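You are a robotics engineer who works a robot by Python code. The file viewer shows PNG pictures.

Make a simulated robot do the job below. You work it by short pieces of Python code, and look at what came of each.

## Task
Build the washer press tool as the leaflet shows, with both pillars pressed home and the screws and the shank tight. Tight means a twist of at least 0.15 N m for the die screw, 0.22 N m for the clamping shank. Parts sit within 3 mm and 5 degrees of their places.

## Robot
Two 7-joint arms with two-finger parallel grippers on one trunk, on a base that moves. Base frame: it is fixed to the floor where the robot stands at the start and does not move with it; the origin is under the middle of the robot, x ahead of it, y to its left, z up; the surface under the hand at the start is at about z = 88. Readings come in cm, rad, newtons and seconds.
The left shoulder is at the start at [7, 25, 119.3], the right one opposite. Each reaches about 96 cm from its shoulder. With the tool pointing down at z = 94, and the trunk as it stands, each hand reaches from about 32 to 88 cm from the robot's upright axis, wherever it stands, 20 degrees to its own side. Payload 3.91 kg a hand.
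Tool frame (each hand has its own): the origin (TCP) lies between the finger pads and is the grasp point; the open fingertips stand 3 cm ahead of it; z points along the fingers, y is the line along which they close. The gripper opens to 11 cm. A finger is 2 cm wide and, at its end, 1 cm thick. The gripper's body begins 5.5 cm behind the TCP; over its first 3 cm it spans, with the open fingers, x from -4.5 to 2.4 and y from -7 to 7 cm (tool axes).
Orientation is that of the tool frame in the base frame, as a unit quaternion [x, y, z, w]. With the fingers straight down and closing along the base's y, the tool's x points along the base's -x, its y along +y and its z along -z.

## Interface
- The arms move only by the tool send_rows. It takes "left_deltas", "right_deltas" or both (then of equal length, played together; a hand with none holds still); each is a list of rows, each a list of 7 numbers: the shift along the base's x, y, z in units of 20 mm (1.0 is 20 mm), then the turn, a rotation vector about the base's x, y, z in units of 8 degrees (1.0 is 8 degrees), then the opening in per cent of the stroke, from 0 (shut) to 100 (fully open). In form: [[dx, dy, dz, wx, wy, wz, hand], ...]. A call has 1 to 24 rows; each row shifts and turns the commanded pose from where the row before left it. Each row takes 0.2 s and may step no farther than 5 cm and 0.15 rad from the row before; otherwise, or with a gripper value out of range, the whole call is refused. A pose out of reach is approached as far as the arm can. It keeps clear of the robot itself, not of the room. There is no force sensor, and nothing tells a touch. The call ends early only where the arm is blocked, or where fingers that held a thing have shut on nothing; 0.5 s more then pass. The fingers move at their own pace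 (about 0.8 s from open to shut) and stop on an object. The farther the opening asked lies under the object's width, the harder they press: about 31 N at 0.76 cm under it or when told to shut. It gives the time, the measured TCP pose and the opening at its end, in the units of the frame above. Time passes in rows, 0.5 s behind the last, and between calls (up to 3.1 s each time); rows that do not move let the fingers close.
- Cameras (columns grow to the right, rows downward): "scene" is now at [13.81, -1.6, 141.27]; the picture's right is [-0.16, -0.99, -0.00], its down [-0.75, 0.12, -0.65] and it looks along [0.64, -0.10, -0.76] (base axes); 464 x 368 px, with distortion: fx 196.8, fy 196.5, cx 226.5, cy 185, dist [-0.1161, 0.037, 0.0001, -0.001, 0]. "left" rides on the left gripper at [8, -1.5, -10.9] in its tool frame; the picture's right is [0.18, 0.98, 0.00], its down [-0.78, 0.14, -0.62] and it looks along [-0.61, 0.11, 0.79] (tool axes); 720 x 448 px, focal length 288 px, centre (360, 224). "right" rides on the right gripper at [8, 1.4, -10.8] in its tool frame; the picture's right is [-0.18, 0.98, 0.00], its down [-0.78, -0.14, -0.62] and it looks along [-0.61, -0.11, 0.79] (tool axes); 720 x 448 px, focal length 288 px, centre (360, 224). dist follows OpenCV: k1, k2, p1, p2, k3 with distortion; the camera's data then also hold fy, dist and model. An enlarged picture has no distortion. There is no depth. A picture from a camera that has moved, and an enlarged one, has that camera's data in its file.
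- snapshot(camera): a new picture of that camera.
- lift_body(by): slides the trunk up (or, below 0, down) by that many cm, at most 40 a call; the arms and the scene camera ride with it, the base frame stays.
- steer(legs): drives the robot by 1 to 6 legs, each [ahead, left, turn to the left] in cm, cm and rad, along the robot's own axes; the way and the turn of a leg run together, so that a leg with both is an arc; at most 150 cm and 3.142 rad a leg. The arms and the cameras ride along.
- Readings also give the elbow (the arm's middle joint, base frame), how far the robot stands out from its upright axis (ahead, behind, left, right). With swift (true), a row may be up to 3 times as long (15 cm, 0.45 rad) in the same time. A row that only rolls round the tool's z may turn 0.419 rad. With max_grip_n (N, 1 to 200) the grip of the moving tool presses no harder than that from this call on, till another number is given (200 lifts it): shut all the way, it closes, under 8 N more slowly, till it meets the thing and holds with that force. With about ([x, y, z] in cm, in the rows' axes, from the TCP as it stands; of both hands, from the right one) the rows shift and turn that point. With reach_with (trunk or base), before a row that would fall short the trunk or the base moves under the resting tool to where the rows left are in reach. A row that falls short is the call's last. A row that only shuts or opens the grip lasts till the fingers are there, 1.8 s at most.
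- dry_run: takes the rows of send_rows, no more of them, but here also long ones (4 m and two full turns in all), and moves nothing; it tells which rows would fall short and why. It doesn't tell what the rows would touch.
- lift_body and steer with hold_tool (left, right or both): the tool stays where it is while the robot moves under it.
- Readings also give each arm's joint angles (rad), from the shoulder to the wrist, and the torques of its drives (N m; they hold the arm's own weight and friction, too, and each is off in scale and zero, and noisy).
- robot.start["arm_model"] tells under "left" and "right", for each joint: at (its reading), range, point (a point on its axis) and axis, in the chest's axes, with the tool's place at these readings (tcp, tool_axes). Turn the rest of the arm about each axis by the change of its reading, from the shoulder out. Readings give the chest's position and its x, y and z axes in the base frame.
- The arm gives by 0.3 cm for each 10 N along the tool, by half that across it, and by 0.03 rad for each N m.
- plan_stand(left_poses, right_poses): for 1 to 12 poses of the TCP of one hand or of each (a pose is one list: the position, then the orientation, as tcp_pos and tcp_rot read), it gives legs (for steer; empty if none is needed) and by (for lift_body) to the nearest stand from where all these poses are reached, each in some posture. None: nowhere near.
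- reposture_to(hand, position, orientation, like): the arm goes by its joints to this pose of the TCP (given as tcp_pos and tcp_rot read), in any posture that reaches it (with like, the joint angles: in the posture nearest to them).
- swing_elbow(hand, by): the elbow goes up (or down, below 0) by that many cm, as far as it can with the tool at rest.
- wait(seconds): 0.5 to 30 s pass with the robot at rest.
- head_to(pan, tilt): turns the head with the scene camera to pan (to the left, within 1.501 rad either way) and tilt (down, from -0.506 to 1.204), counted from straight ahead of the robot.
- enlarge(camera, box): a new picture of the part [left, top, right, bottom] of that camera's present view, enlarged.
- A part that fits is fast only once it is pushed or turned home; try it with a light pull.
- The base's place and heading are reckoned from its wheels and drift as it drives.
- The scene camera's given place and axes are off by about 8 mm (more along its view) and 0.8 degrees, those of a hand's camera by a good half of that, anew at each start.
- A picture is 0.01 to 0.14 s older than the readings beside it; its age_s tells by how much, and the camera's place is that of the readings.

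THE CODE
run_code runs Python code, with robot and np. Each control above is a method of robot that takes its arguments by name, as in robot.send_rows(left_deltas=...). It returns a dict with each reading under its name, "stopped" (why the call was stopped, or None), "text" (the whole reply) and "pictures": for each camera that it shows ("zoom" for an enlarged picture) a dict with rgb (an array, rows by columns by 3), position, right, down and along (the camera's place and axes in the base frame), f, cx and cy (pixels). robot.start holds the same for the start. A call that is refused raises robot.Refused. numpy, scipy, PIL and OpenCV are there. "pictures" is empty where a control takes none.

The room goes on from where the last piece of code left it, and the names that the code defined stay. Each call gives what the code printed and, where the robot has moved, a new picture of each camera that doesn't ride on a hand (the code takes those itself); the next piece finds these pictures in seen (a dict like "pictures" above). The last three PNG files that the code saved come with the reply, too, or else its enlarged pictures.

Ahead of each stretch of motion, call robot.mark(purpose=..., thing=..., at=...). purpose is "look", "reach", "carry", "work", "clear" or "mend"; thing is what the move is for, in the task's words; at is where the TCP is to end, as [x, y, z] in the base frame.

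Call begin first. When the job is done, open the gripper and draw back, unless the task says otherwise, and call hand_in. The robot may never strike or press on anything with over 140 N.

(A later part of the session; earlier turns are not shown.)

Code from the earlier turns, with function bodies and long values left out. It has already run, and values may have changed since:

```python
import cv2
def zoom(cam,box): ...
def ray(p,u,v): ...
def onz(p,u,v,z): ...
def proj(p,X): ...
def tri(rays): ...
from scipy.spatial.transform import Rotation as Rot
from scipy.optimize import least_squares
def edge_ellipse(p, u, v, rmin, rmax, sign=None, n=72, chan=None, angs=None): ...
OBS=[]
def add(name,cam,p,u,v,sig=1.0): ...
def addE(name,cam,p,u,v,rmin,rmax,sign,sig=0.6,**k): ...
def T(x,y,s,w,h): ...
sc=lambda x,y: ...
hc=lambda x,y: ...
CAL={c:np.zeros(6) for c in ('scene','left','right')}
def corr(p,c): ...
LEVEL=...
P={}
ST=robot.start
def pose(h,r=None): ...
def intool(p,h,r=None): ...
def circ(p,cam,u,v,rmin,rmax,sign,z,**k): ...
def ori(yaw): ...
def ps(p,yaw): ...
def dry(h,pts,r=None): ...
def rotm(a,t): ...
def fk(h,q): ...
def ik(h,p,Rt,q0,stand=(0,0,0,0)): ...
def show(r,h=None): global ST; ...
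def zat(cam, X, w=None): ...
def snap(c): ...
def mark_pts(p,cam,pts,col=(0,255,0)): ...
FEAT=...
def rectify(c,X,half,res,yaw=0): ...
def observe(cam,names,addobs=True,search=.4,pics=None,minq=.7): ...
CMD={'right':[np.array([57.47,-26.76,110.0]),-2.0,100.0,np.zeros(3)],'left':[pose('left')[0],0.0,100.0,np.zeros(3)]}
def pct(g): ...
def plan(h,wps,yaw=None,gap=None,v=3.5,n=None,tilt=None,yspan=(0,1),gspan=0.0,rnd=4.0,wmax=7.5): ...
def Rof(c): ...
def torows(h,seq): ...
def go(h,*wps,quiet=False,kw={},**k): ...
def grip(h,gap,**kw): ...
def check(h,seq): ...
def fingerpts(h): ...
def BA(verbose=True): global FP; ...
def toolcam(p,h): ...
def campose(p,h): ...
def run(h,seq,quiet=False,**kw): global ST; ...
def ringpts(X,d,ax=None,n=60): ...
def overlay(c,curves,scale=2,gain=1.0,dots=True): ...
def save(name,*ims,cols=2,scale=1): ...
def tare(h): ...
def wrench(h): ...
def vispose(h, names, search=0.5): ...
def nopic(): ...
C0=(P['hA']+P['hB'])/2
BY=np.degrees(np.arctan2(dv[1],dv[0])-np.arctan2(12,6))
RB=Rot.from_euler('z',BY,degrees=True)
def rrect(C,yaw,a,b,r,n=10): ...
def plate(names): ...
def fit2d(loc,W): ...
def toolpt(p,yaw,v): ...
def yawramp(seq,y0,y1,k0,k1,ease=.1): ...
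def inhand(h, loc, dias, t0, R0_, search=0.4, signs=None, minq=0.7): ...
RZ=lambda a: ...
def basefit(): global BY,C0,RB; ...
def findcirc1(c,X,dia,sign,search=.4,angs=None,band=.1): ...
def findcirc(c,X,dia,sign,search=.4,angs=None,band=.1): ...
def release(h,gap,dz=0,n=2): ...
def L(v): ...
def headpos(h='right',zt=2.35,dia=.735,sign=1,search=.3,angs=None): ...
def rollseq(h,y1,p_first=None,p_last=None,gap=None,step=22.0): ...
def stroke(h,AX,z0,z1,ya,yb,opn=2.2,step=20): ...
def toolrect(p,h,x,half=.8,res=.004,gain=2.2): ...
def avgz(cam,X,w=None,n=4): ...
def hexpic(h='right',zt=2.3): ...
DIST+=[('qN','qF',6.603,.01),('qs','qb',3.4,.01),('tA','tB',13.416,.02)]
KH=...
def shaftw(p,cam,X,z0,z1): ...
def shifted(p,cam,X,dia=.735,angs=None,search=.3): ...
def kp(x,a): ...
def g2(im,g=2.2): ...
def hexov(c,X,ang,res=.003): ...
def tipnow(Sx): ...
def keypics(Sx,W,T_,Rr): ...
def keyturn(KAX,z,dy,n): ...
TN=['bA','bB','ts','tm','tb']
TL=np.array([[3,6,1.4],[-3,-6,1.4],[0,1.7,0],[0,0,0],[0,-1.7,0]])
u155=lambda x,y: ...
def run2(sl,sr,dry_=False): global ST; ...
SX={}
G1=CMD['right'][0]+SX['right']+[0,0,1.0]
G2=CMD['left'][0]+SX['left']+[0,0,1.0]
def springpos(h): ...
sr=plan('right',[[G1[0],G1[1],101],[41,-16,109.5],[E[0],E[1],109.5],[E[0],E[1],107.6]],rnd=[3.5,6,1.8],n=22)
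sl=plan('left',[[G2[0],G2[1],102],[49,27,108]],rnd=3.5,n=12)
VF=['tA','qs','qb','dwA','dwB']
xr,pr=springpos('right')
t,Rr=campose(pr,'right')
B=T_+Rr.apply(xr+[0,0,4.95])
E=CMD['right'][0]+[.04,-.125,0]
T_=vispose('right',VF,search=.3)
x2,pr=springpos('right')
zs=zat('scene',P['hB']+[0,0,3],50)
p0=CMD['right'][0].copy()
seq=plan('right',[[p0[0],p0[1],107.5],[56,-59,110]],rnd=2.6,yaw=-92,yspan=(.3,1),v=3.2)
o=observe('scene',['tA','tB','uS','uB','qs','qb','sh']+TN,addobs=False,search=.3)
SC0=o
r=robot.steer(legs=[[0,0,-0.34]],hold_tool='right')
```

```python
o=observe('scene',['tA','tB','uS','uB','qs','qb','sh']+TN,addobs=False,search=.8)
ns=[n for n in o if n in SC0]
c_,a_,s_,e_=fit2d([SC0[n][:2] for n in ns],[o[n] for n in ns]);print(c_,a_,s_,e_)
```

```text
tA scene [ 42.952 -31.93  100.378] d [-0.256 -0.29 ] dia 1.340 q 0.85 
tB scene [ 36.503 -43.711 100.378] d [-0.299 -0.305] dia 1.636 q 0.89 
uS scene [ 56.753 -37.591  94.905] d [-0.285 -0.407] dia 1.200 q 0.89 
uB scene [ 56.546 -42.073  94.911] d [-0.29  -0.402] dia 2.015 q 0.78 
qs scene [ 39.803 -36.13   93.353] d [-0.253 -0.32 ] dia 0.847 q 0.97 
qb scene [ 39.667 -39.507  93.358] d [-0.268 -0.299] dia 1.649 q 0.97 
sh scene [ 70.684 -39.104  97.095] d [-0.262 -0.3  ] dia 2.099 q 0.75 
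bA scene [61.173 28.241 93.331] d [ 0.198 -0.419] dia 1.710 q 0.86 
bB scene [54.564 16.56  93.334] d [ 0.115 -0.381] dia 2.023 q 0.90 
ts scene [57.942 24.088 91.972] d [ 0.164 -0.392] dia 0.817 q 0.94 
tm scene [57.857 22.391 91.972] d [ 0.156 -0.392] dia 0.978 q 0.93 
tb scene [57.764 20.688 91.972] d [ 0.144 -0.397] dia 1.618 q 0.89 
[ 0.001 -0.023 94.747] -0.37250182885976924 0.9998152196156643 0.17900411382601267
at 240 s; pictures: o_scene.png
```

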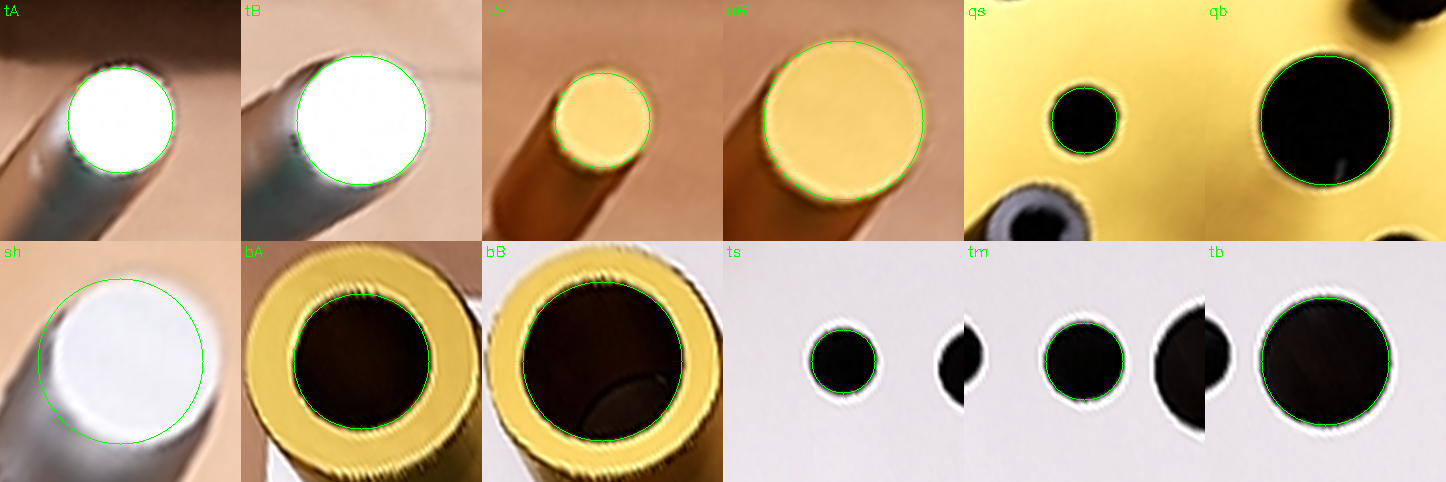

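```python
ns.remove('sh');c_,a_,s_,e_=fit2d([SC0[n][:2] for n in ns],[o[n] for n in ns]);print(c_,a_,s_,e_);c_[2]=0
POLD={k:v.copy() for k,v in P.items()}
for n in P:P[n]=RZ(a_).apply(P[n])+c_
KH=RZ(a_).apply(KH)+c_;basefit()
for h,y in (('left',40.0),('right',-92.4)):
    t=(pose(h)[0]+campose(snap(h),h)[0])/2;CMD[h]=[t,y,CMD[h][2],np.zeros(3)]
xl,pl=springpos('left')
E=P['tA']-ori(40).apply([xl[0],xl[1],0])
seq=plan('left',[[E[0]+1,E[1]+4,109.2],[E[0],E[1],109.2],[E[0],E[1],107.6]],rnd=[3,1.5],v=3.3)
print(check('left',seq));run('left',seq);tare('left')
VF=['tB','qs','qb','dwA','dwB'];T_=vispose('left',VF,search=.5)
xl,pr=springpos('left');t,Rr=campose(pr,'left');B=T_+Rr.apply(xl+[0,0,4.95]);print('bottom - pillar',B-P['tA'])
zs=avgz('scene',P['tA']+[0,0,2],40,2)
save('a.png',overlay(toolcam(pr,'left'),[ringpts(xl,2.02,n=20),ringpts(xl+[0,0,4.95],3.1,n=30)],1.3,1.4),overlay(corr(zs,'scene'),[ringpts(P['tA'],1.3,n=14),ringpts(B,3.1,n=30)],2,1.4))
```

```text
[ 0.005 -0.023 94.533] -0.3905513791680748 1.000274723707741 0.026959965594558245
base [ 39.752 -37.817  90.783] -2.2873433587078718 0.9992073522886308 0.011133534334584855
   spring in tool [-0.023  0.003  1.   ] 2.03 0.75
every row is in reach
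left t 244.5 pos [ 43.18 -32.04 107.63] yaw 40.24 ztilt [-0.15  0.07] gap 2.99 stop None
   q [1.679, -0.04, -1.506, 1.463, -1.471, 1.641, -0.586] tau [24.34, 2.72, 10.63, 0.61, 0.15, 0.17, 0.13]
   cmd [ 42.98  -31.975 107.6  ] 40.0 err [ 0.2   -0.065  0.03 ] camerr [ 0.164 -0.249  0.095]
   vis [ 43.157 -32.026 107.703] vis-cmd [ 0.177 -0.051  0.103] 3 [0.004 0.004 0.001]
   spring in tool [-0.024  0.006  1.   ] 2.04 0.71
bottom - pillar [ 0.174 -0.051  1.375]
at 244 s; pictures: scene, a.png
```

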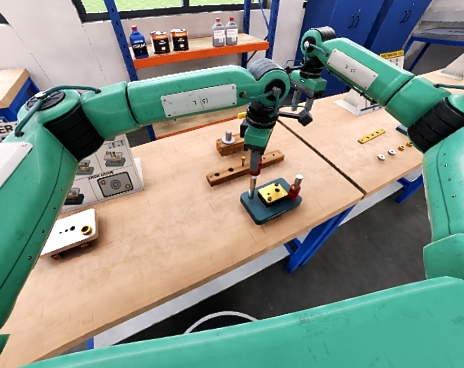

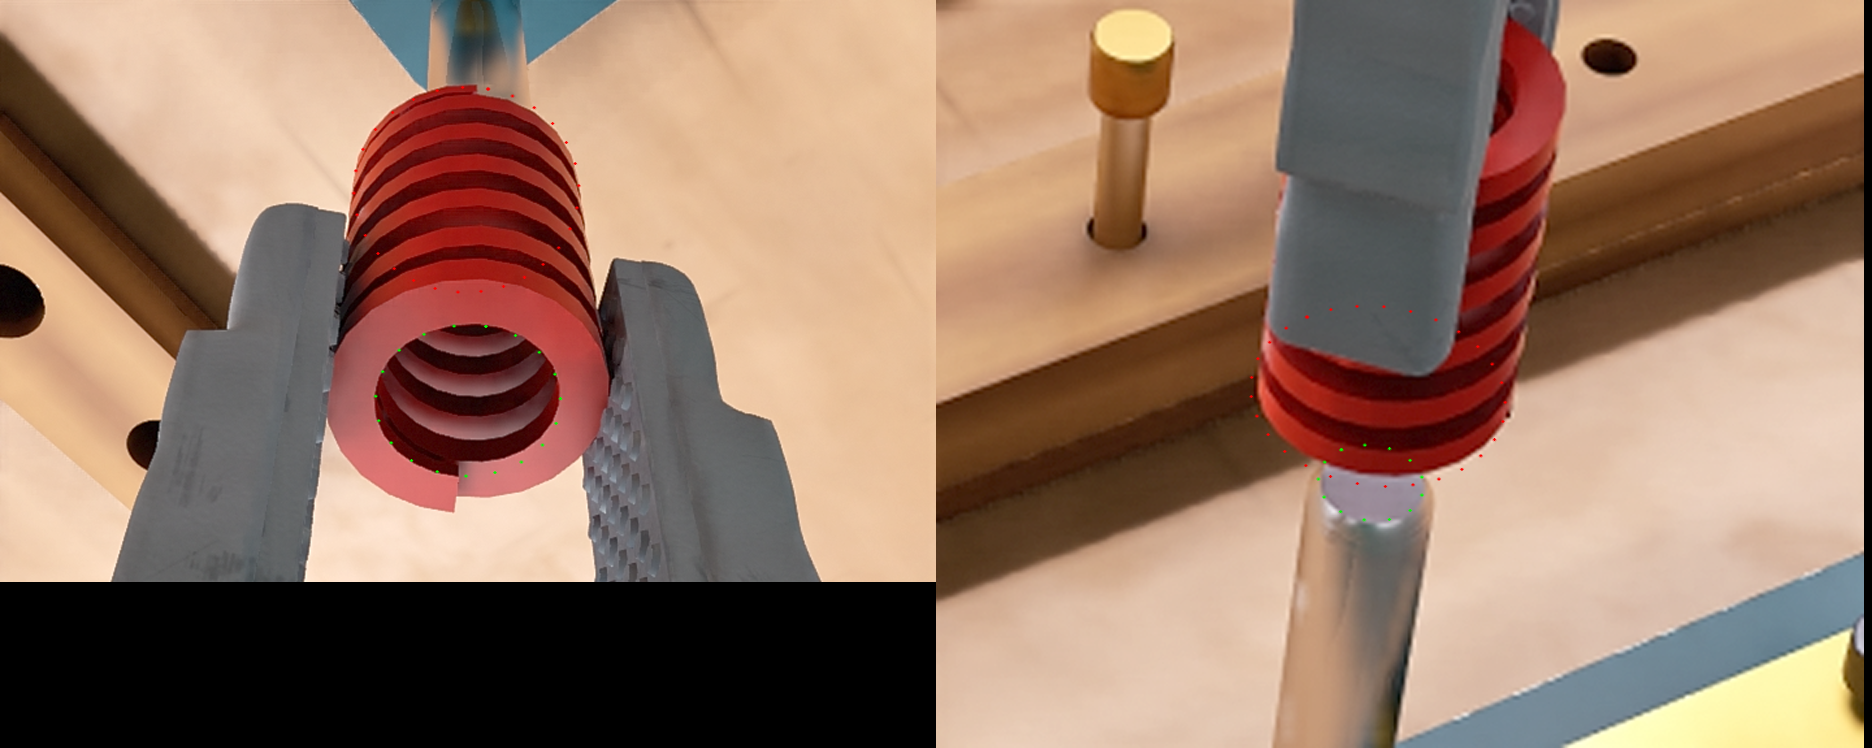

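```python
def xf(p):
    q=dict(p);q['position']=RZ(a_).apply(p['position'])+c_
    for k in('right','down','along'):q[k]=RZ(a_).apply(p[k])
    return q
OBS=[(n,c,xf(p),u,v,s) for n,c,p,u,v,s in OBS]
o=observe('left',['qs','qb','dwA','uS','uB'],search=.4)
E=CMD['left'][0]+[-.17,.05,0]
go('left',[E[0],E[1],106.7],[E[0],E[1],105.3],n=4,rnd=.4)
VF=['qs','qb','dwA','uS','uB','tB'];F=wrench('left');T_=vispose('left',VF,search=.4);x2,pr=springpos('left')
assert T_[2]-CMD['left'][0][2]<.3 and np.abs(x2-xl).max()<.1
go('left',[E[0],E[1],96.62],v=1.6)
F=wrench('left');T_=vispose('left',VF,search=.4);x2,pr=springpos('left')
o=observe('left',['qs','qb','dwA','uS','uB'],search=.4)
zs=zat('scene',P['hA']+[0,0,3],50);save('a.png',pr,zs,scale=1.3)
```

```text
qs left [ 39.797 -36.302  93.353] d [-0.018 -0.197] dia 0.870 q 1.00 
qb left [ 39.66  -39.7    93.358] d [-0.012 -0.198] dia 1.672 q 0.85 
dwA left [ 41.734 -35.394  93.298] d [-0.015 -0.2  ] dia 0.575 q 1.00 
uS left [ 56.8   -37.77   94.905] d [ 0.012 -0.174] dia 1.211 q 1.00 
uB left [ 56.576 -42.264  94.911] d [ 0.022 -0.183] dia 2.008 q 1.00 
left t 245.5 pos [ 43.   -31.84 105.22] yaw 40.24 ztilt [-0.15  0.07] gap 2.99 stop None
   q [1.649, -0.037, -1.532, 1.477, -1.499, 1.611, -0.578] tau [24.59, 2.76, 10.95, 0.76, 0.11, 0.06, 0.07]
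   cmd [ 42.81  -31.925 105.3  ] 40.0 err [ 0.19   0.085 -0.08 ] camerr [ 0.12  -0.088 -0.016]
   load on hand [ 0.12 -0.36 -0.49  0.18  0.03  0.06]
   vis [ 42.991 -32.001 105.277] vis-cmd [ 0.181 -0.076 -0.023] 5 [0.003 0.008 0.006 0.003 0.001]
   spring in tool [-0.025  0.007  1.   ] 2.04 0.71
left t 247.3 pos [ 42.96 -31.88  96.67] yaw 40.13 ztilt [-0.15  0.07] gap 2.99 stop None
   q [1.539, -0.04, -1.63, 1.478, -1.6, 1.508, -0.574] tau [23.12, 1.05, 9.33, 1.39, 0.0, -0.02, 0.07]
   cmd [ 42.81  -31.925  96.62 ] 40.0 err [0.15  0.045 0.05 ] camerr [ 0.044 -0.194  0.009]
   load on hand [ 2.32  1.36  3.53 -0.04  0.53  0.06]
   vis [ 42.903 -32.07   96.702] vis-cmd [ 0.093 -0.145  0.082] 5 [0.003 0.003 0.01  0.008 0.007]
   spring in tool [-0.015 -0.002  1.   ] 2.02 0.65
qs left [ 39.752 -36.17   93.353] d [-0.063 -0.065] dia 0.873 q 1.00 
qb left [ 39.615 -39.548  93.358] d [-0.057 -0.046] dia 1.666 q 0.82 
dwA left [ 41.675 -35.271  93.298] d [-0.074 -0.077] dia 0.565 q 0.96 
uS left [ 56.637 -37.645  94.905] d [-0.151 -0.048] dia 1.207 q 0.97 
uB left [ 56.398 -42.104  94.911] d [-0.156 -0.023] dia 1.993 q 0.97
at 247 s; pictures: scene, o_left.png, a.png
```

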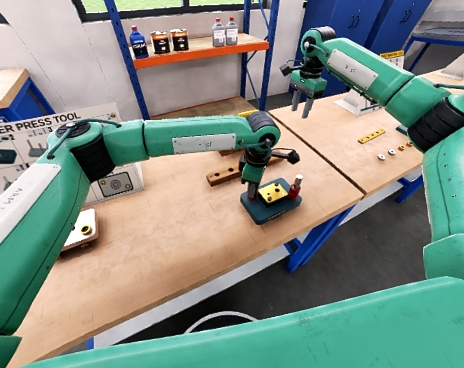

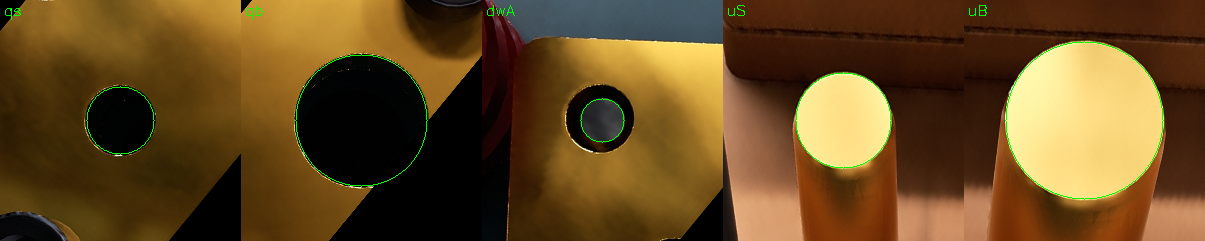

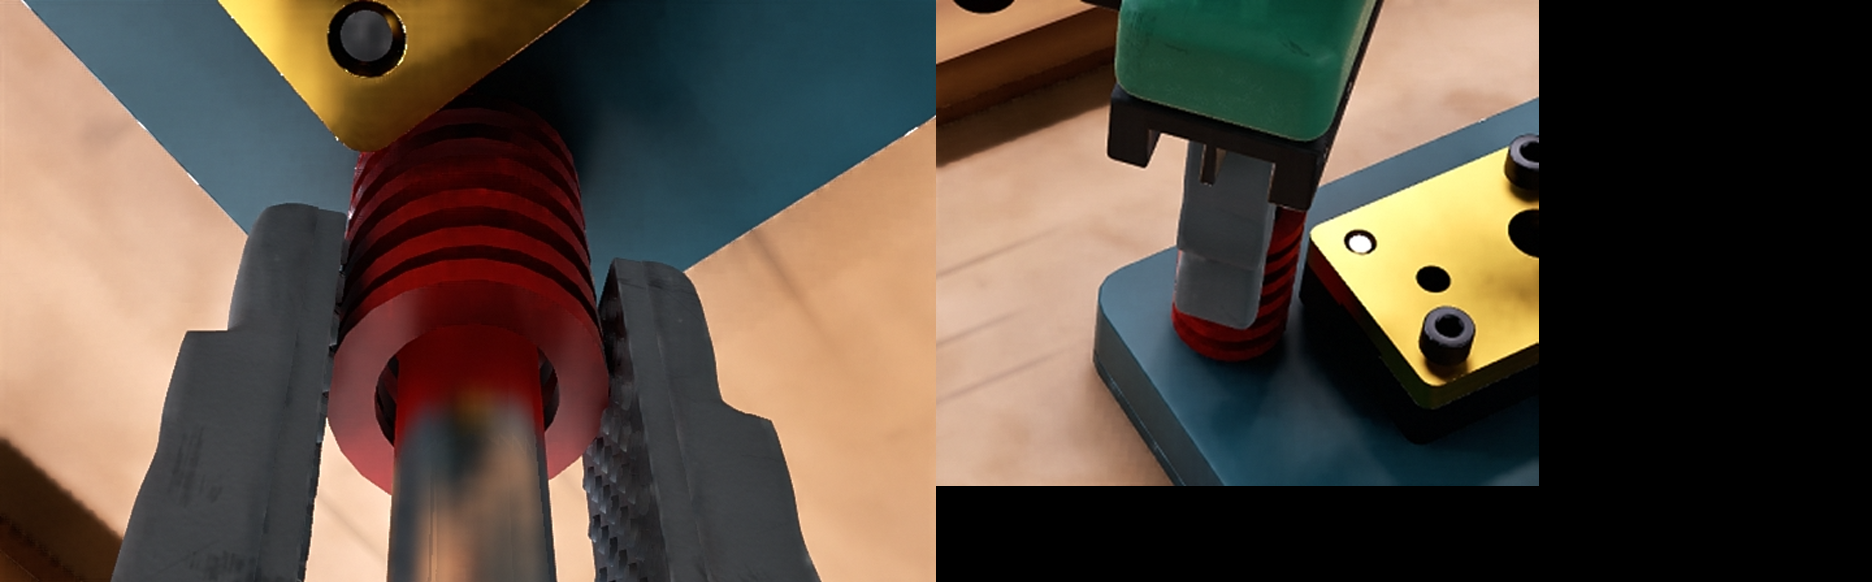

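```python
p0=CMD['left'][0].copy()
robot.mark(purpose='clear',thing='second spring',at=L([p0[0],p0[1],106]))
c=CMD['left'];run('left',[[p0+[.03,.08,.04],c[1],pct(4.4),c[3]]]*2,quiet=True);p0=CMD['left'][0].copy()
TC,ty,s_,e_=fit2d(TL[:,:2],[P[n] for n in TN]);TC[2]=P['tm'][2];print(TC,ty)
GT=TC-[.1,0,0]
robot.mark(purpose='reach',thing='top plate',at=L([GT[0],GT[1],92.8]))
seq=plan('left',[[p0[0],p0[1],107.5],[GT[0]-2,GT[1]-8,104],[GT[0],GT[1],100],[GT[0],GT[1],96.6]],rnd=[2.6,6,2],yaw=ty+90-.15,yspan=(.2,.9),gap=11,gspan=.15,n=24)
print(check('left',seq));run('left',seq)
FEAT['bA']=(1.75,1);FEAT['bB']=(2.05,1)
o=observe('left',TN,search=.5);T_=vispose('left',TN,search=.5);print(T_-TC)
a=snap('left');t,Rr=campose(a,'left');X=[o[n] for n in TN if n in o];print(fit2d([TL[i,:2] for i,n in enumerate(TN) if n in o],X),t)
ca=corr(a,'left');ca['position']=ca['position']+T_-t
save('a.png',overlay(ca,[rrect(TC,ty,10.2,16.6,1.2,20)],2))
```

```text
[57.863 22.373 91.972] -2.9439171808067406
every row is in reach
left t 253.8 pos [57.88 22.49 96.59] yaw 87.16 ztilt [-0.09 -0.24] gap 11.01 stop None
   q [1.524, 1.354, -1.621, 2.077, -1.625, 1.487, -0.552] tau [13.78, 1.54, 9.11, 2.14, 0.16, 0.21, 0.21]
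   cmd [57.763 22.373 96.6  ] 86.91 err [ 0.117  0.117 -0.01 ] camerr [ 0.12  -0.132  0.1  ]
bA left [61.2   28.103 93.331] d [ 0.026 -0.117] dia 1.704 q 0.92 
bB left [54.605 16.458 93.334] d [ 0.038 -0.088] dia 2.020 q 1.00 
ts left [57.987 23.978 91.972] d [ 0.04  -0.085] dia 0.846 q 1.00 
tm left [57.901 22.284 91.972] d [ 0.041 -0.082] dia 1.007 q 1.00 
tb left [57.813 20.591 91.972] d [ 0.046 -0.078] dia 1.643 q 1.00 
   vis [57.847 22.315 96.727] vis-cmd [ 0.084 -0.057  0.127] 5 [0.012 0.011 0.006 0.006 0.011]
[-0.016 -0.057  4.755]
(array([57.901, 22.283, 92.516]), np.float64(-2.954169301945239), np.float64(0.9975080164104779), np.float64(0.0026753452593806385)) [57.884 22.241 96.7  ]
at 254 s; pictures: scene, o_left.png, a.png
```

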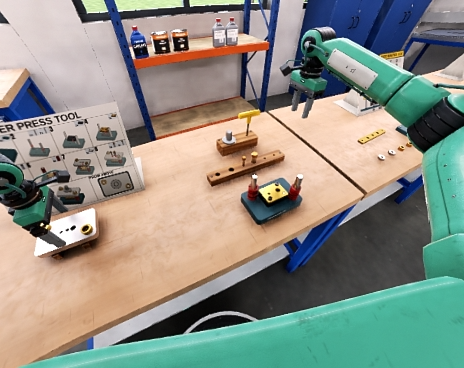

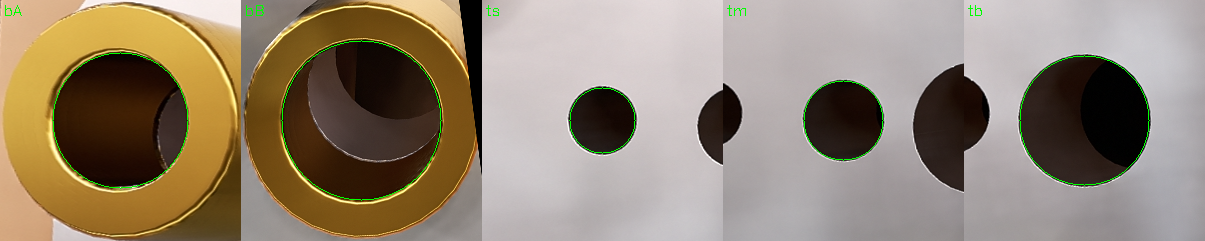

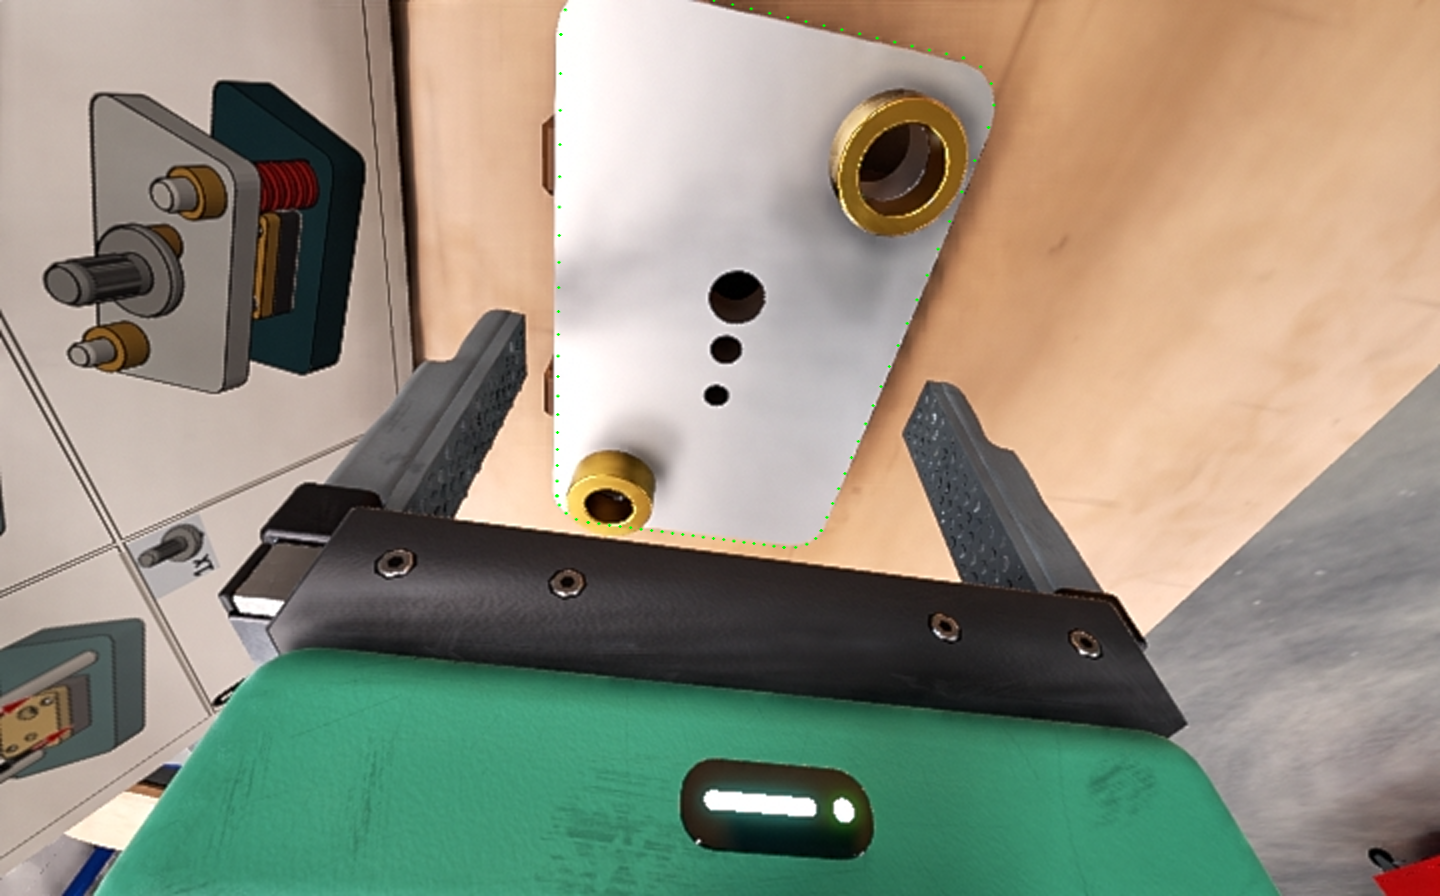

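```python
GT=CMD['left'][0]+[.016,.057,0];GT[2]=92.45
go('left',GT,n=5);tare('left')
grip('left',0)
TL[:2,2]=1.38;TD=[1.72,2.03,.84,1.0,1.64]
tP,RP=inhand('left',TL,TD,np.array([0,0,.6]),ori(ty+90).inv()*RZ(ty),search=.3)
assert 9.8<ST['left_finger_gap']<10.5
robot.mark(purpose='carry',thing='top plate',at=L([C0[0],C0[1],98.2]))
go('left',GT+[0,0,2.5],n=4);F=wrench('left')
tP,RP=inhand('left',TL,TD,tP,RP,search=.3)
```

```text
left t 255.1 pos [57.86 22.54 92.47] yaw 87.16 ztilt [-0.09 -0.24] gap 11.01 stop None
   q [1.447, 1.342, -1.653, 2.058, -1.689, 1.401, -0.548] tau [13.31, 3.8, 9.97, 2.42, 0.1, -0.02, 0.07]
   cmd [57.779 22.43  92.45 ] 86.91 err [0.081 0.11  0.02 ] camerr [0.115 0.01  0.123]
left t 255.8 pos [57.85 22.52 92.49] yaw 87.16 ztilt [-0.09 -0.24] gap 10.4 stop None
   q [1.447, 1.342, -1.653, 2.058, -1.689, 1.403, -0.548] tau [13.12, 3.53, 8.46, 2.54, 0.52, 0.03, 0.06]
   cmd [57.779 22.43  92.45 ] 86.91 err [0.071 0.09  0.04 ] camerr [ 0.104 -0.003  0.151]
   in hand [-0.034 -0.003  0.612] rot [ 0.446 -0.235  0.05 ] n 4 res 0.26
left t 256.9 pos [57.71 22.41 95.1 ] yaw 87.16 ztilt [-0.25 -0.24] gap 10.4 stop None
   q [1.478, 1.353, -1.618, 2.072, -1.651, 1.457, -0.552] tau [16.8, 3.8, 13.08, 1.84, 0.18, 0.27, -0.02]
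   cmd [57.779 22.43  94.95 ] 86.91 err [-0.069 -0.02   0.15 ] camerr [ 0.035 -0.034  0.029]
   load on hand [-2.5  -0.26 -9.31 -0.17 -0.68  0.09]
   in hand [-0.037 -0.003  0.617] rot [ 0.245 -0.004  0.015] n 4 res 0.14
at 257 s; pictures: scene, h.png
```

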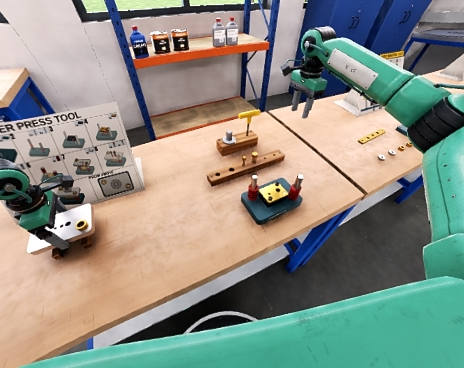

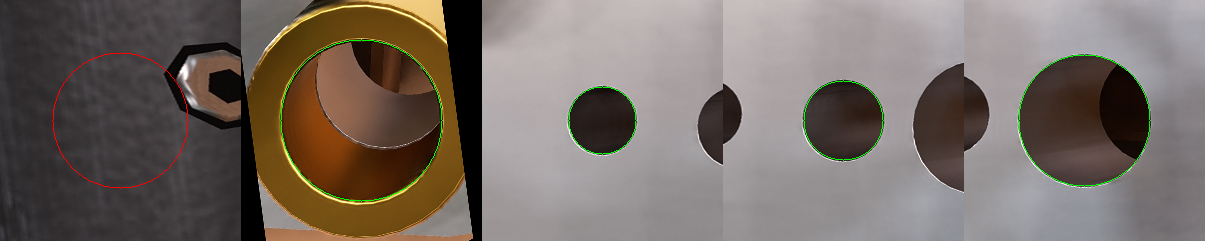

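```python
E=C0-ori(BY+90).apply([tP[0],tP[1],0])-[.13,-.08,0]
seq=plan('left',[GT+[-1,-1,8],[49,-7,106],[E[0],E[1],106],[E[0],E[1],103.8]],rnd=[3,6,2],yaw=BY+90-.2,n=24)
print(max(np.linalg.norm(r[:3]) for r in torows('left',seq))*2,check('left',seq));run('left',seq);tare('left')
tP,RP=inhand('left',TL,TD,tP,RP,search=.3)
a=snap('left');zs=avgz('scene',C0+[0,0,10],75,2);save('a.png',overlay(a,[],1.3),overlay(zs,[],2))
o=observe('left',['tB','uS','uB','sh'],addobs=False,search=.4)
```

```text
3.811024628465805 every row is in reach
left t 262.8 pos [ 39.8  -37.62 104.  ] yaw 87.81 ztilt [-0.08  0.08] gap 10.4 stop None
   q [1.653, -0.199, -1.567, 1.321, -1.496, 1.576, 0.257] tau [27.58, 3.9, 13.13, 0.24, 0.21, 0.16, -0.05]
   cmd [ 39.617 -37.774 103.8  ] 87.51 err [0.183 0.154 0.2  ] camerr [ 0.143 -0.058 -0.044]
   in hand [-0.046 -0.002  0.631] rot [ 0.1   -0.095  0.016] n 4 res 0.06
tB left [ 36.649 -43.572 100.378] d [0.139 0.107] dia 1.611 q 0.46 REJ
uS left [ 56.726 -37.728  94.905] d [-0.061 -0.132] dia 1.200 q 1.00 
uB left [ 56.496 -42.191  94.911] d [-0.058 -0.11 ] dia 1.989 q 1.00 
sh outside
at 263 s; pictures: scene, h.png, a.png, o_left.png
```

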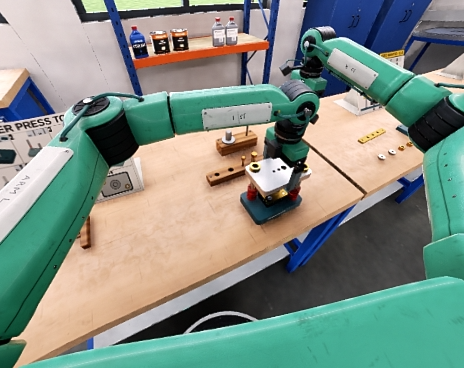

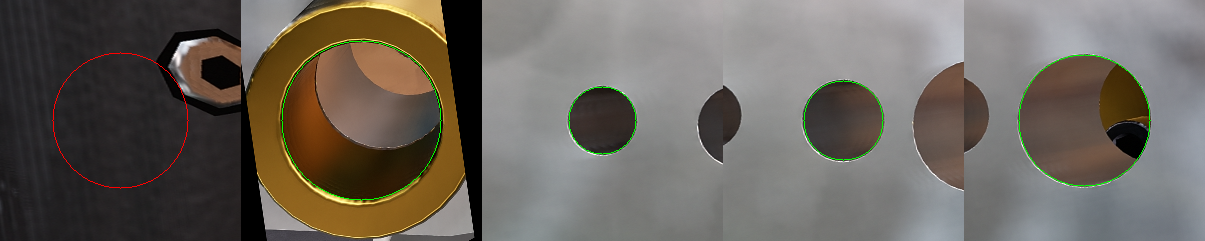

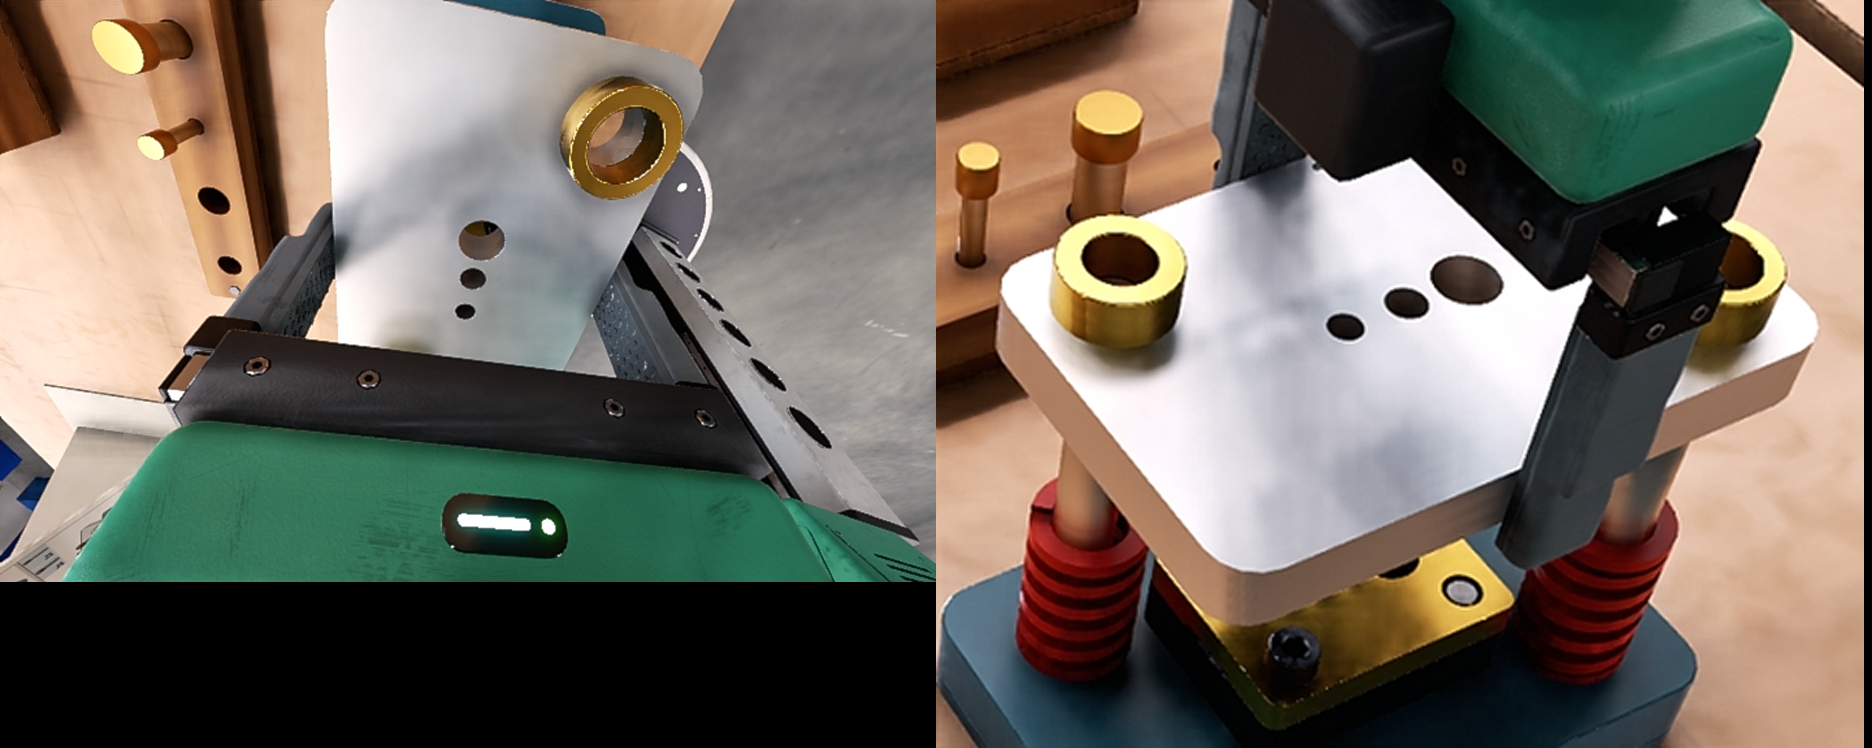

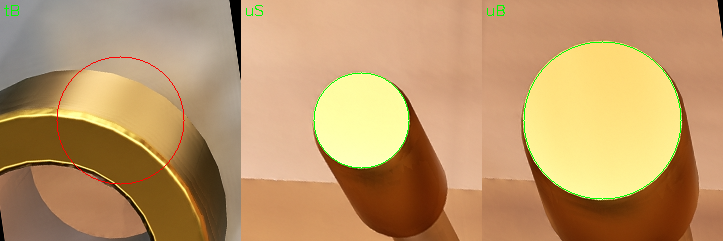

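```python
def platepose(h='left',hand_feats=('uS','uB'),scene_feats=('uS','uB','dwB'),search=.4):
    a=snap(h);t0,R0_=campose(a,h);HO=[];SO=[];PO=[];ims=[]
    def meas(cam,X,dia,sg,w=None):
        p=avgz(cam,X,w,2);c=corr(p,cam);Y,d,q=findcirc(c,X,dia,sg,search=search);ok=q>.68 and abs(d-dia)<.1
        im=rectify(c,Y,1.5,.0125);cv2.circle(im,(120,120),int(d/2/.0125),(0,255,0) if ok else (255,0,0),1);ims.append(im)
        return (p,proj(c,Y)) if ok else None
    for n in hand_feats:
        m=meas(h,P[n],*FEAT[n])
        if m:HO.append((P[n],toolcam(m[0],h),m[1]))
    for n in scene_feats:
        m=meas('scene',P[n],*FEAT[n],60)
        if m:SO.append((P[n],)+m)
    for l,d0 in zip(TL,TD):
        m=meas('scene',t0+R0_.apply(tP+RP.apply(l)),d0,1,60)
        if m:PO.append((l,)+m)
    def f(x):
        t=t0+x[:3];Rr=Rot.from_rotvec(x[3:6])*R0_;cc=CAL['scene']+x[6:]
        r=[(proj(c,Rr.inv().apply(X-t))-uv)/1.5 for X,c,uv in HO]+[(proj(corr(p,cc),X)-uv)/.5 for X,p,uv in SO]+[(proj(corr(p,cc),t+Rr.apply(tP+RP.apply(l)))-uv)/.5 for l,p,uv in PO]
        return np.concatenate(r+[x/[.15,.15,.1,.002,.002,.002,.06,.06,.06,.0015,.0015,.0015]])
    s=least_squares(f,np.zeros(12),x_scale='jac');x=s.x;t=t0+x[:3];Rr=Rot.from_rotvec(x[3:6])*R0_
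    sd=np.sqrt(np.diag(np.linalg.inv(s.jac.T@s.jac)))
    ctr=t+Rr.apply(tP);e=(Rr*RP).as_euler('xyz',degrees=True);save('h.png',*ims,cols=6)
    print('   n',len(HO),len(SO),len(PO),'res',np.abs(s.fun).max().round(2),'sd',sd[:3],'tcp-cmd',t-CMD[h][0]);print('   centre-C0',ctr-C0,'euler',e,'BY',BY)
    print('   A',ctr+(Rr*RP).apply([3,6,-1.8])-P['tA'],'B',ctr+(Rr*RP).apply([-3,-6,-1.8])-P['tB']);return ctr,e
ctr,e=platepose()
```

```text
n 2 3 4 res 1.35 sd [0.027 0.024 0.033] tcp-cmd [0.126 0.004 0.091]
   centre-C0 [-0.006  0.093 12.478] euler [ 0.406 -0.795 -2.201] BY -2.2873433587078718
   A [0.003 0.127 1.167] B [0.035 0.088 0.999]
at 263 s; pictures: h.png
```

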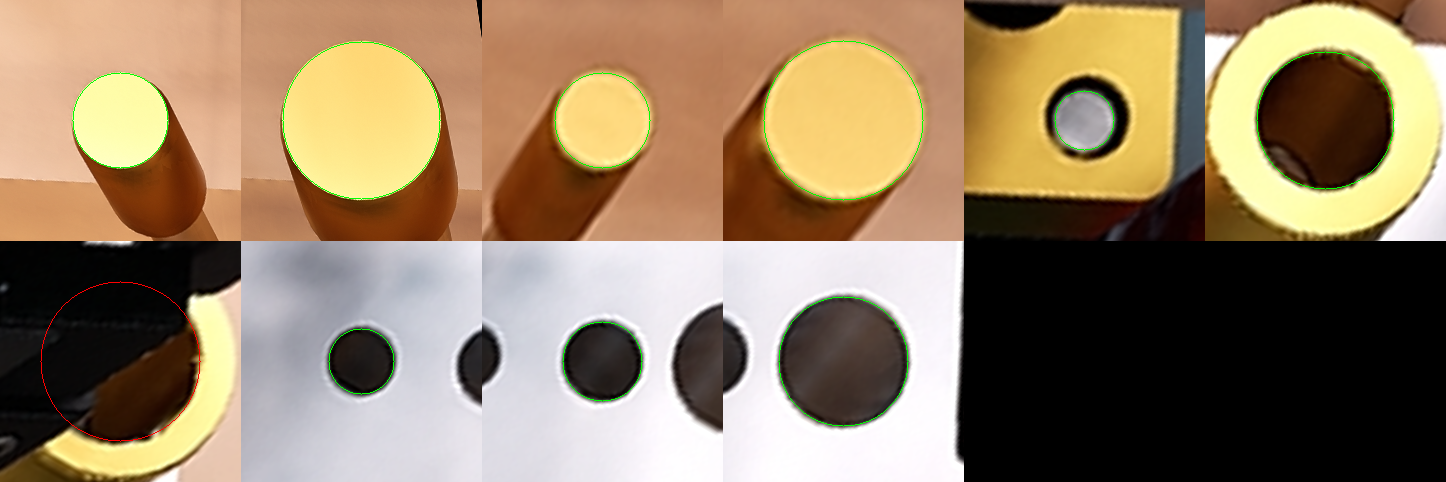

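```python
E=CMD['left'][0]+[-.005,-.10,0]
go('left',[E[0],E[1],103.2],[E[0],E[1],102.1],n=5,rnd=.25,yaw=CMD['left'][1]-.08)
F=wrench('left');tP,RP=inhand('left',TL,TD,tP,ori(ty+90).inv()*RZ(ty),search=.3)
ctr,e=platepose()
```

```text
left t 264.1 pos [ 39.72 -37.79 102.14] yaw 87.81 ztilt [0. 0.] gap 10.4 stop None
   q [1.63, -0.202, -1.588, 1.321, -1.513, 1.557, 0.258] tau [26.21, 1.7, 13.27, 0.63, 0.31, 0.06, -0.05]
   cmd [ 39.612 -37.874 102.1  ] 87.43 err [0.108 0.084 0.04 ] camerr [ 0.084 -0.081 -0.073]
   load on hand [ 2.1   3.34  1.28 -0.55  0.25 -0.  ]
   in hand [-0.04  -0.003  0.622] rot [ 0.53  -0.295  0.052] n 4 res 0.31
   n 2 3 5 res 0.99 sd [0.023 0.022 0.03 ] tcp-cmd [ 0.112 -0.017  0.017]
   centre-C0 [-0.023 -0.033 10.713] euler [ 0.479 -0.568 -2.045] BY -2.2873433587078718
   A [-0.037  0.012 -0.602] B [ 0.026 -0.044 -0.762]
at 264 s; pictures: scene, h.png
```

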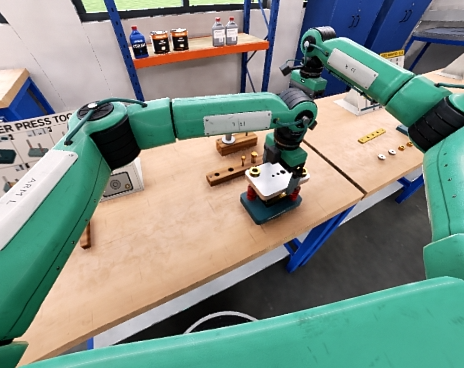

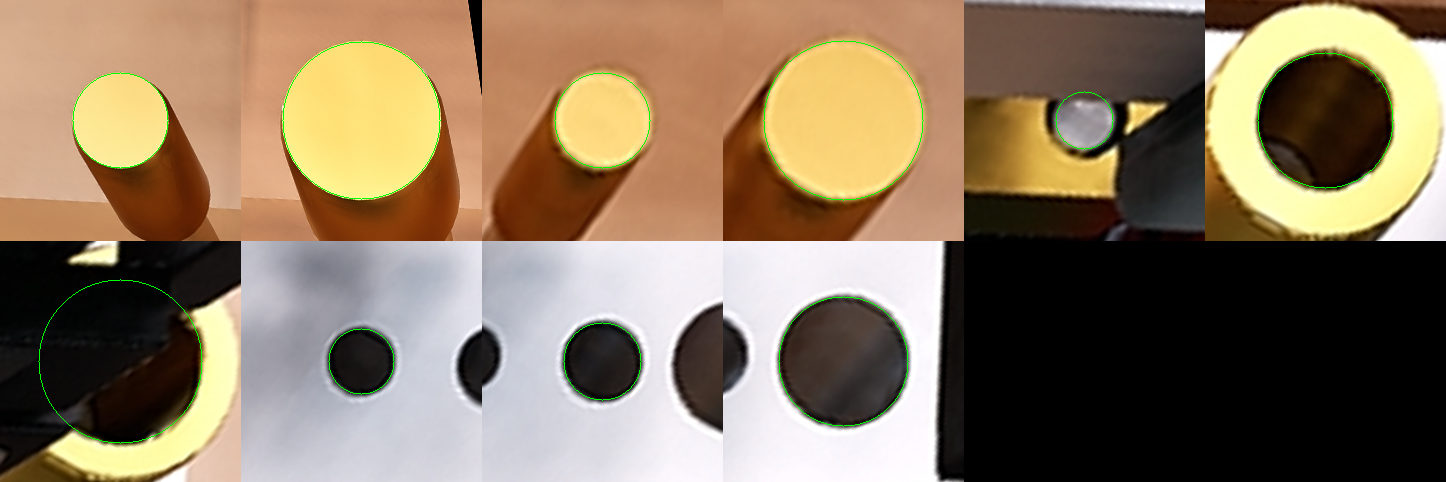

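```python
go('left',[E[0]+.02,E[1]+.03,98.03],n=7)
F=wrench('left');tP,RP=inhand('left',TL,TD,tP,ori(ty+90).inv()*RZ(ty),search=.3)
ctr,e=platepose(hand_feats=('uS','uB','tB'),scene_feats=('uS','uB','tA'),search=.25)
a=snap('left');zs=avgz('scene',C0+[0,0,6],75,2);save('a.png',overlay(a,[],1.3),overlay(zs,[],2))
```

```text
left t 265.8 pos [ 39.75 -37.85  98.03] yaw 87.73 ztilt [-0.   -0.16] gap 10.4 stop None
   q [1.578, -0.202, -1.635, 1.319, -1.553, 1.506, 0.258] tau [25.99, 1.94, 13.07, 1.32, 0.14, 0.21, -0.03]
   cmd [ 39.632 -37.844  98.03 ] 87.43 err [ 0.118 -0.006  0.   ] camerr [-0.001 -0.143  0.111]
   load on hand [ 3.1   0.62  1.61 -0.13  0.64 -0.02]
   in hand [-0.029 -0.004  0.604] rot [-0.    -0.088  0.069] n 3 res 0.06
   n 2 3 3 res 0.9 sd [0.008 0.008 0.018] tcp-cmd [ 0.095 -0.008  0.173]
   centre-C0 [-0.02  -0.008  6.816] euler [-0.018  0.04  -2.247] BY -2.2873433587078718
   A [-0.032  0.011 -4.583] B [-0.012 -0.023 -4.576]
at 266 s; pictures: scene, h.png, a.png
```

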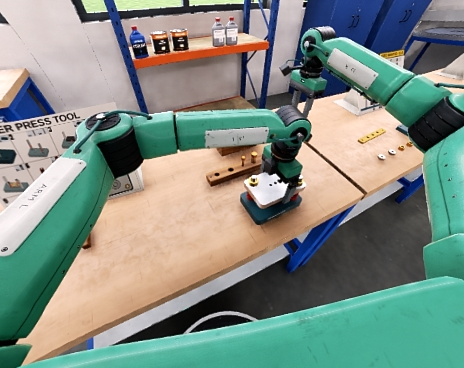

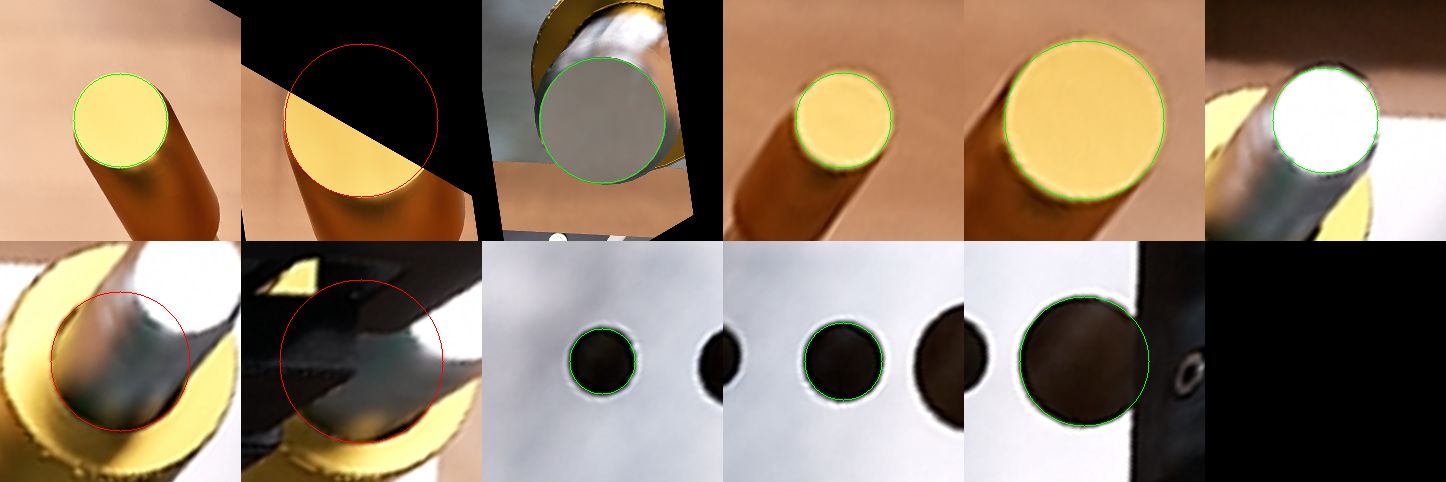

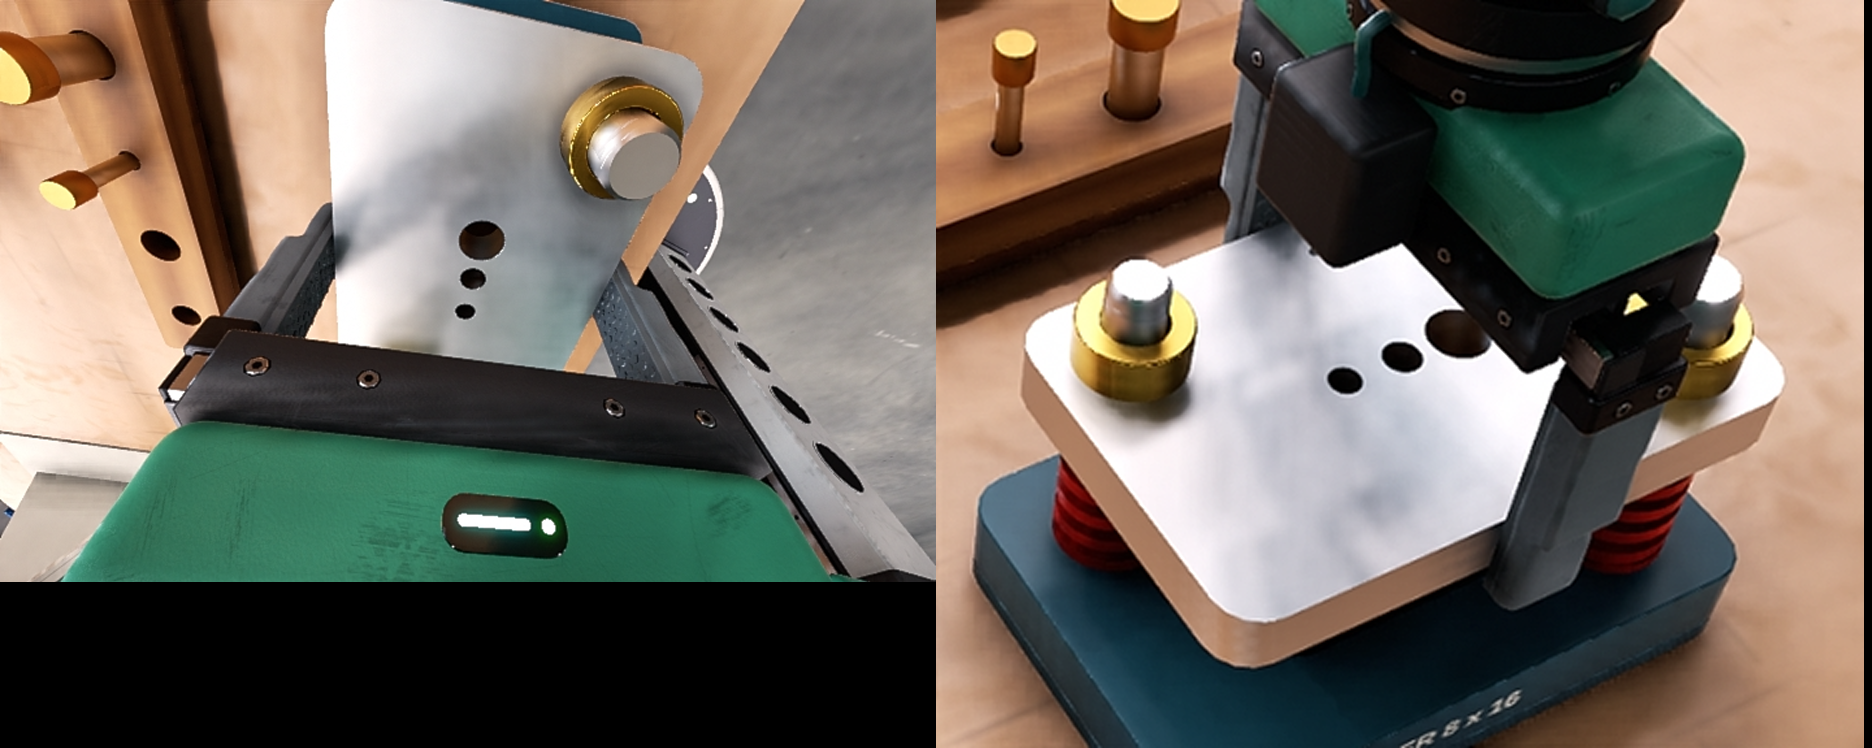

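```python
ZT=ctr[2]
for n,l in zip(['ts','tm','tb'],TL[2:]):P['k'+n[1]]=np.r_[(C0+RB.apply(l))[:2],ZT-.02];FEAT['k'+n[1]]=({'ts':.84,'tm':1.0,'tb':1.64}[n],1)
LEVEL.append(['ks','km','kb']);DIST.append(('ks','kb',3.4,.01))
p0=CMD['left'][0].copy()
robot.mark(purpose='clear',thing='top plate',at=[48,2,112])
release('left',11,.08,2)
sl=plan('left',[[p0[0],p0[1],107.5],[48,2,112]],rnd=2.8,v=3.6)
print(check('left',sl));run('left',sl)
o=observe('scene',['ks','km','kb','tA','tB','uS','uB'],search=.3)
GU=P['uS']-[0,.03,0]
robot.mark(purpose='reach',thing='small punch',at=L([GU[0],GU[1],97.05]))
sr=plan('right',[[GU[0],GU[1]-2,104],[GU[0],GU[1],101.5],[GU[0],GU[1],99.3]],rnd=[4,1.5],gap=3.0,v=3.2)
print(check('right',sr));run('right',sr)
o=observe('right',['uS','uB','tA','tB','ks','km','kb','sh'],search=.4);T_=vispose('right',['uS','uB','tA','tB','sh'],search=.4);print(T_-P['uS'])
```

```text
every row is in reach
left t 271.3 pos [ 48.15   2.08 112.09] yaw 87.73 ztilt [-0.08 -0.08] gap 11.0 stop None
   q [1.731, 0.838, -1.403, 2.175, -1.319, 1.74, 0.103] tau [17.87, 0.5, 8.47, -0.5, 0.06, 0.09, -0.02]
   cmd [ 48.   2. 112.] 87.43 err [0.15 0.08 0.09] camerr [ 0.015 -0.147  0.087]
ks scene [ 39.78  -36.142  97.578] d [-0.039 -0.024] dia 0.813 q 1.00 
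km scene [ 39.71  -37.844  97.578] d [-0.042 -0.027] dia 0.971 q 0.97 
kb scene [ 39.642 -39.548  97.578] d [-0.041 -0.033] dia 1.619 q 1.00 
tA scene [ 42.963 -31.939 100.378] d [-0.033  0.019] dia 1.332 q 0.86 
tB scene [ 36.51  -43.708 100.378] d [-0.    -0.029] dia 1.627 q 0.92 
uS scene [ 56.785 -37.611  94.905] d [-0.003 -0.015] dia 1.217 q 0.85 
uB scene [ 56.547 -42.078  94.911] d [-0.008  0.004] dia 2.010 q 0.86 
every row is in reach
right t 274.6 pos [ 56.72 -37.73  99.32] yaw -92.27 ztilt [-0.08  0.08] gap 3.02 stop None
   q [1.48, 0.562, -1.463, 1.492, -1.653, 1.623, -0.951] tau [25.15, -1.47, 8.57, 0.26, -0.02, -0.1, 0.1]
   cmd [ 56.787 -37.626  99.3  ] -92.4 err [-0.067 -0.104  0.02 ] camerr [-0.072 -0.183 -0.022]
uS right [ 56.816 -37.63   94.905] d [ 0.028 -0.034] dia 1.201 q 0.89 
uB right [ 56.595 -42.101  94.911] d [ 0.04 -0.02] dia 1.995 q 0.83 
tA right [ 42.969 -32.024 100.378] d [-0.027 -0.066] dia 1.310 q 0.78 
tB right [ 36.496 -43.812 100.378] d [-0.014 -0.133] dia 1.613 q 0.99 
ks right [ 39.809 -36.227  97.578] d [-0.011 -0.11 ] dia 0.847 q 1.00 
km right [ 39.743 -37.926  97.578] d [-0.008 -0.109] dia 1.005 q 1.00 
kb right [ 39.678 -39.621  97.578] d [-0.006 -0.106] dia 1.645 q 1.00 
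sh right [ 70.661 -39.275  97.095] d [-0.024  0.035] dia 2.086 q 1.00 
   vis [ 56.682 -37.764  99.294] vis-cmd [-0.106 -0.138 -0.006] 4 [0.007 0.01  0.067 0.056]
[-0.106 -0.168  4.389]
at 275 s; pictures: scene, o_scene.png, o_right.png
```

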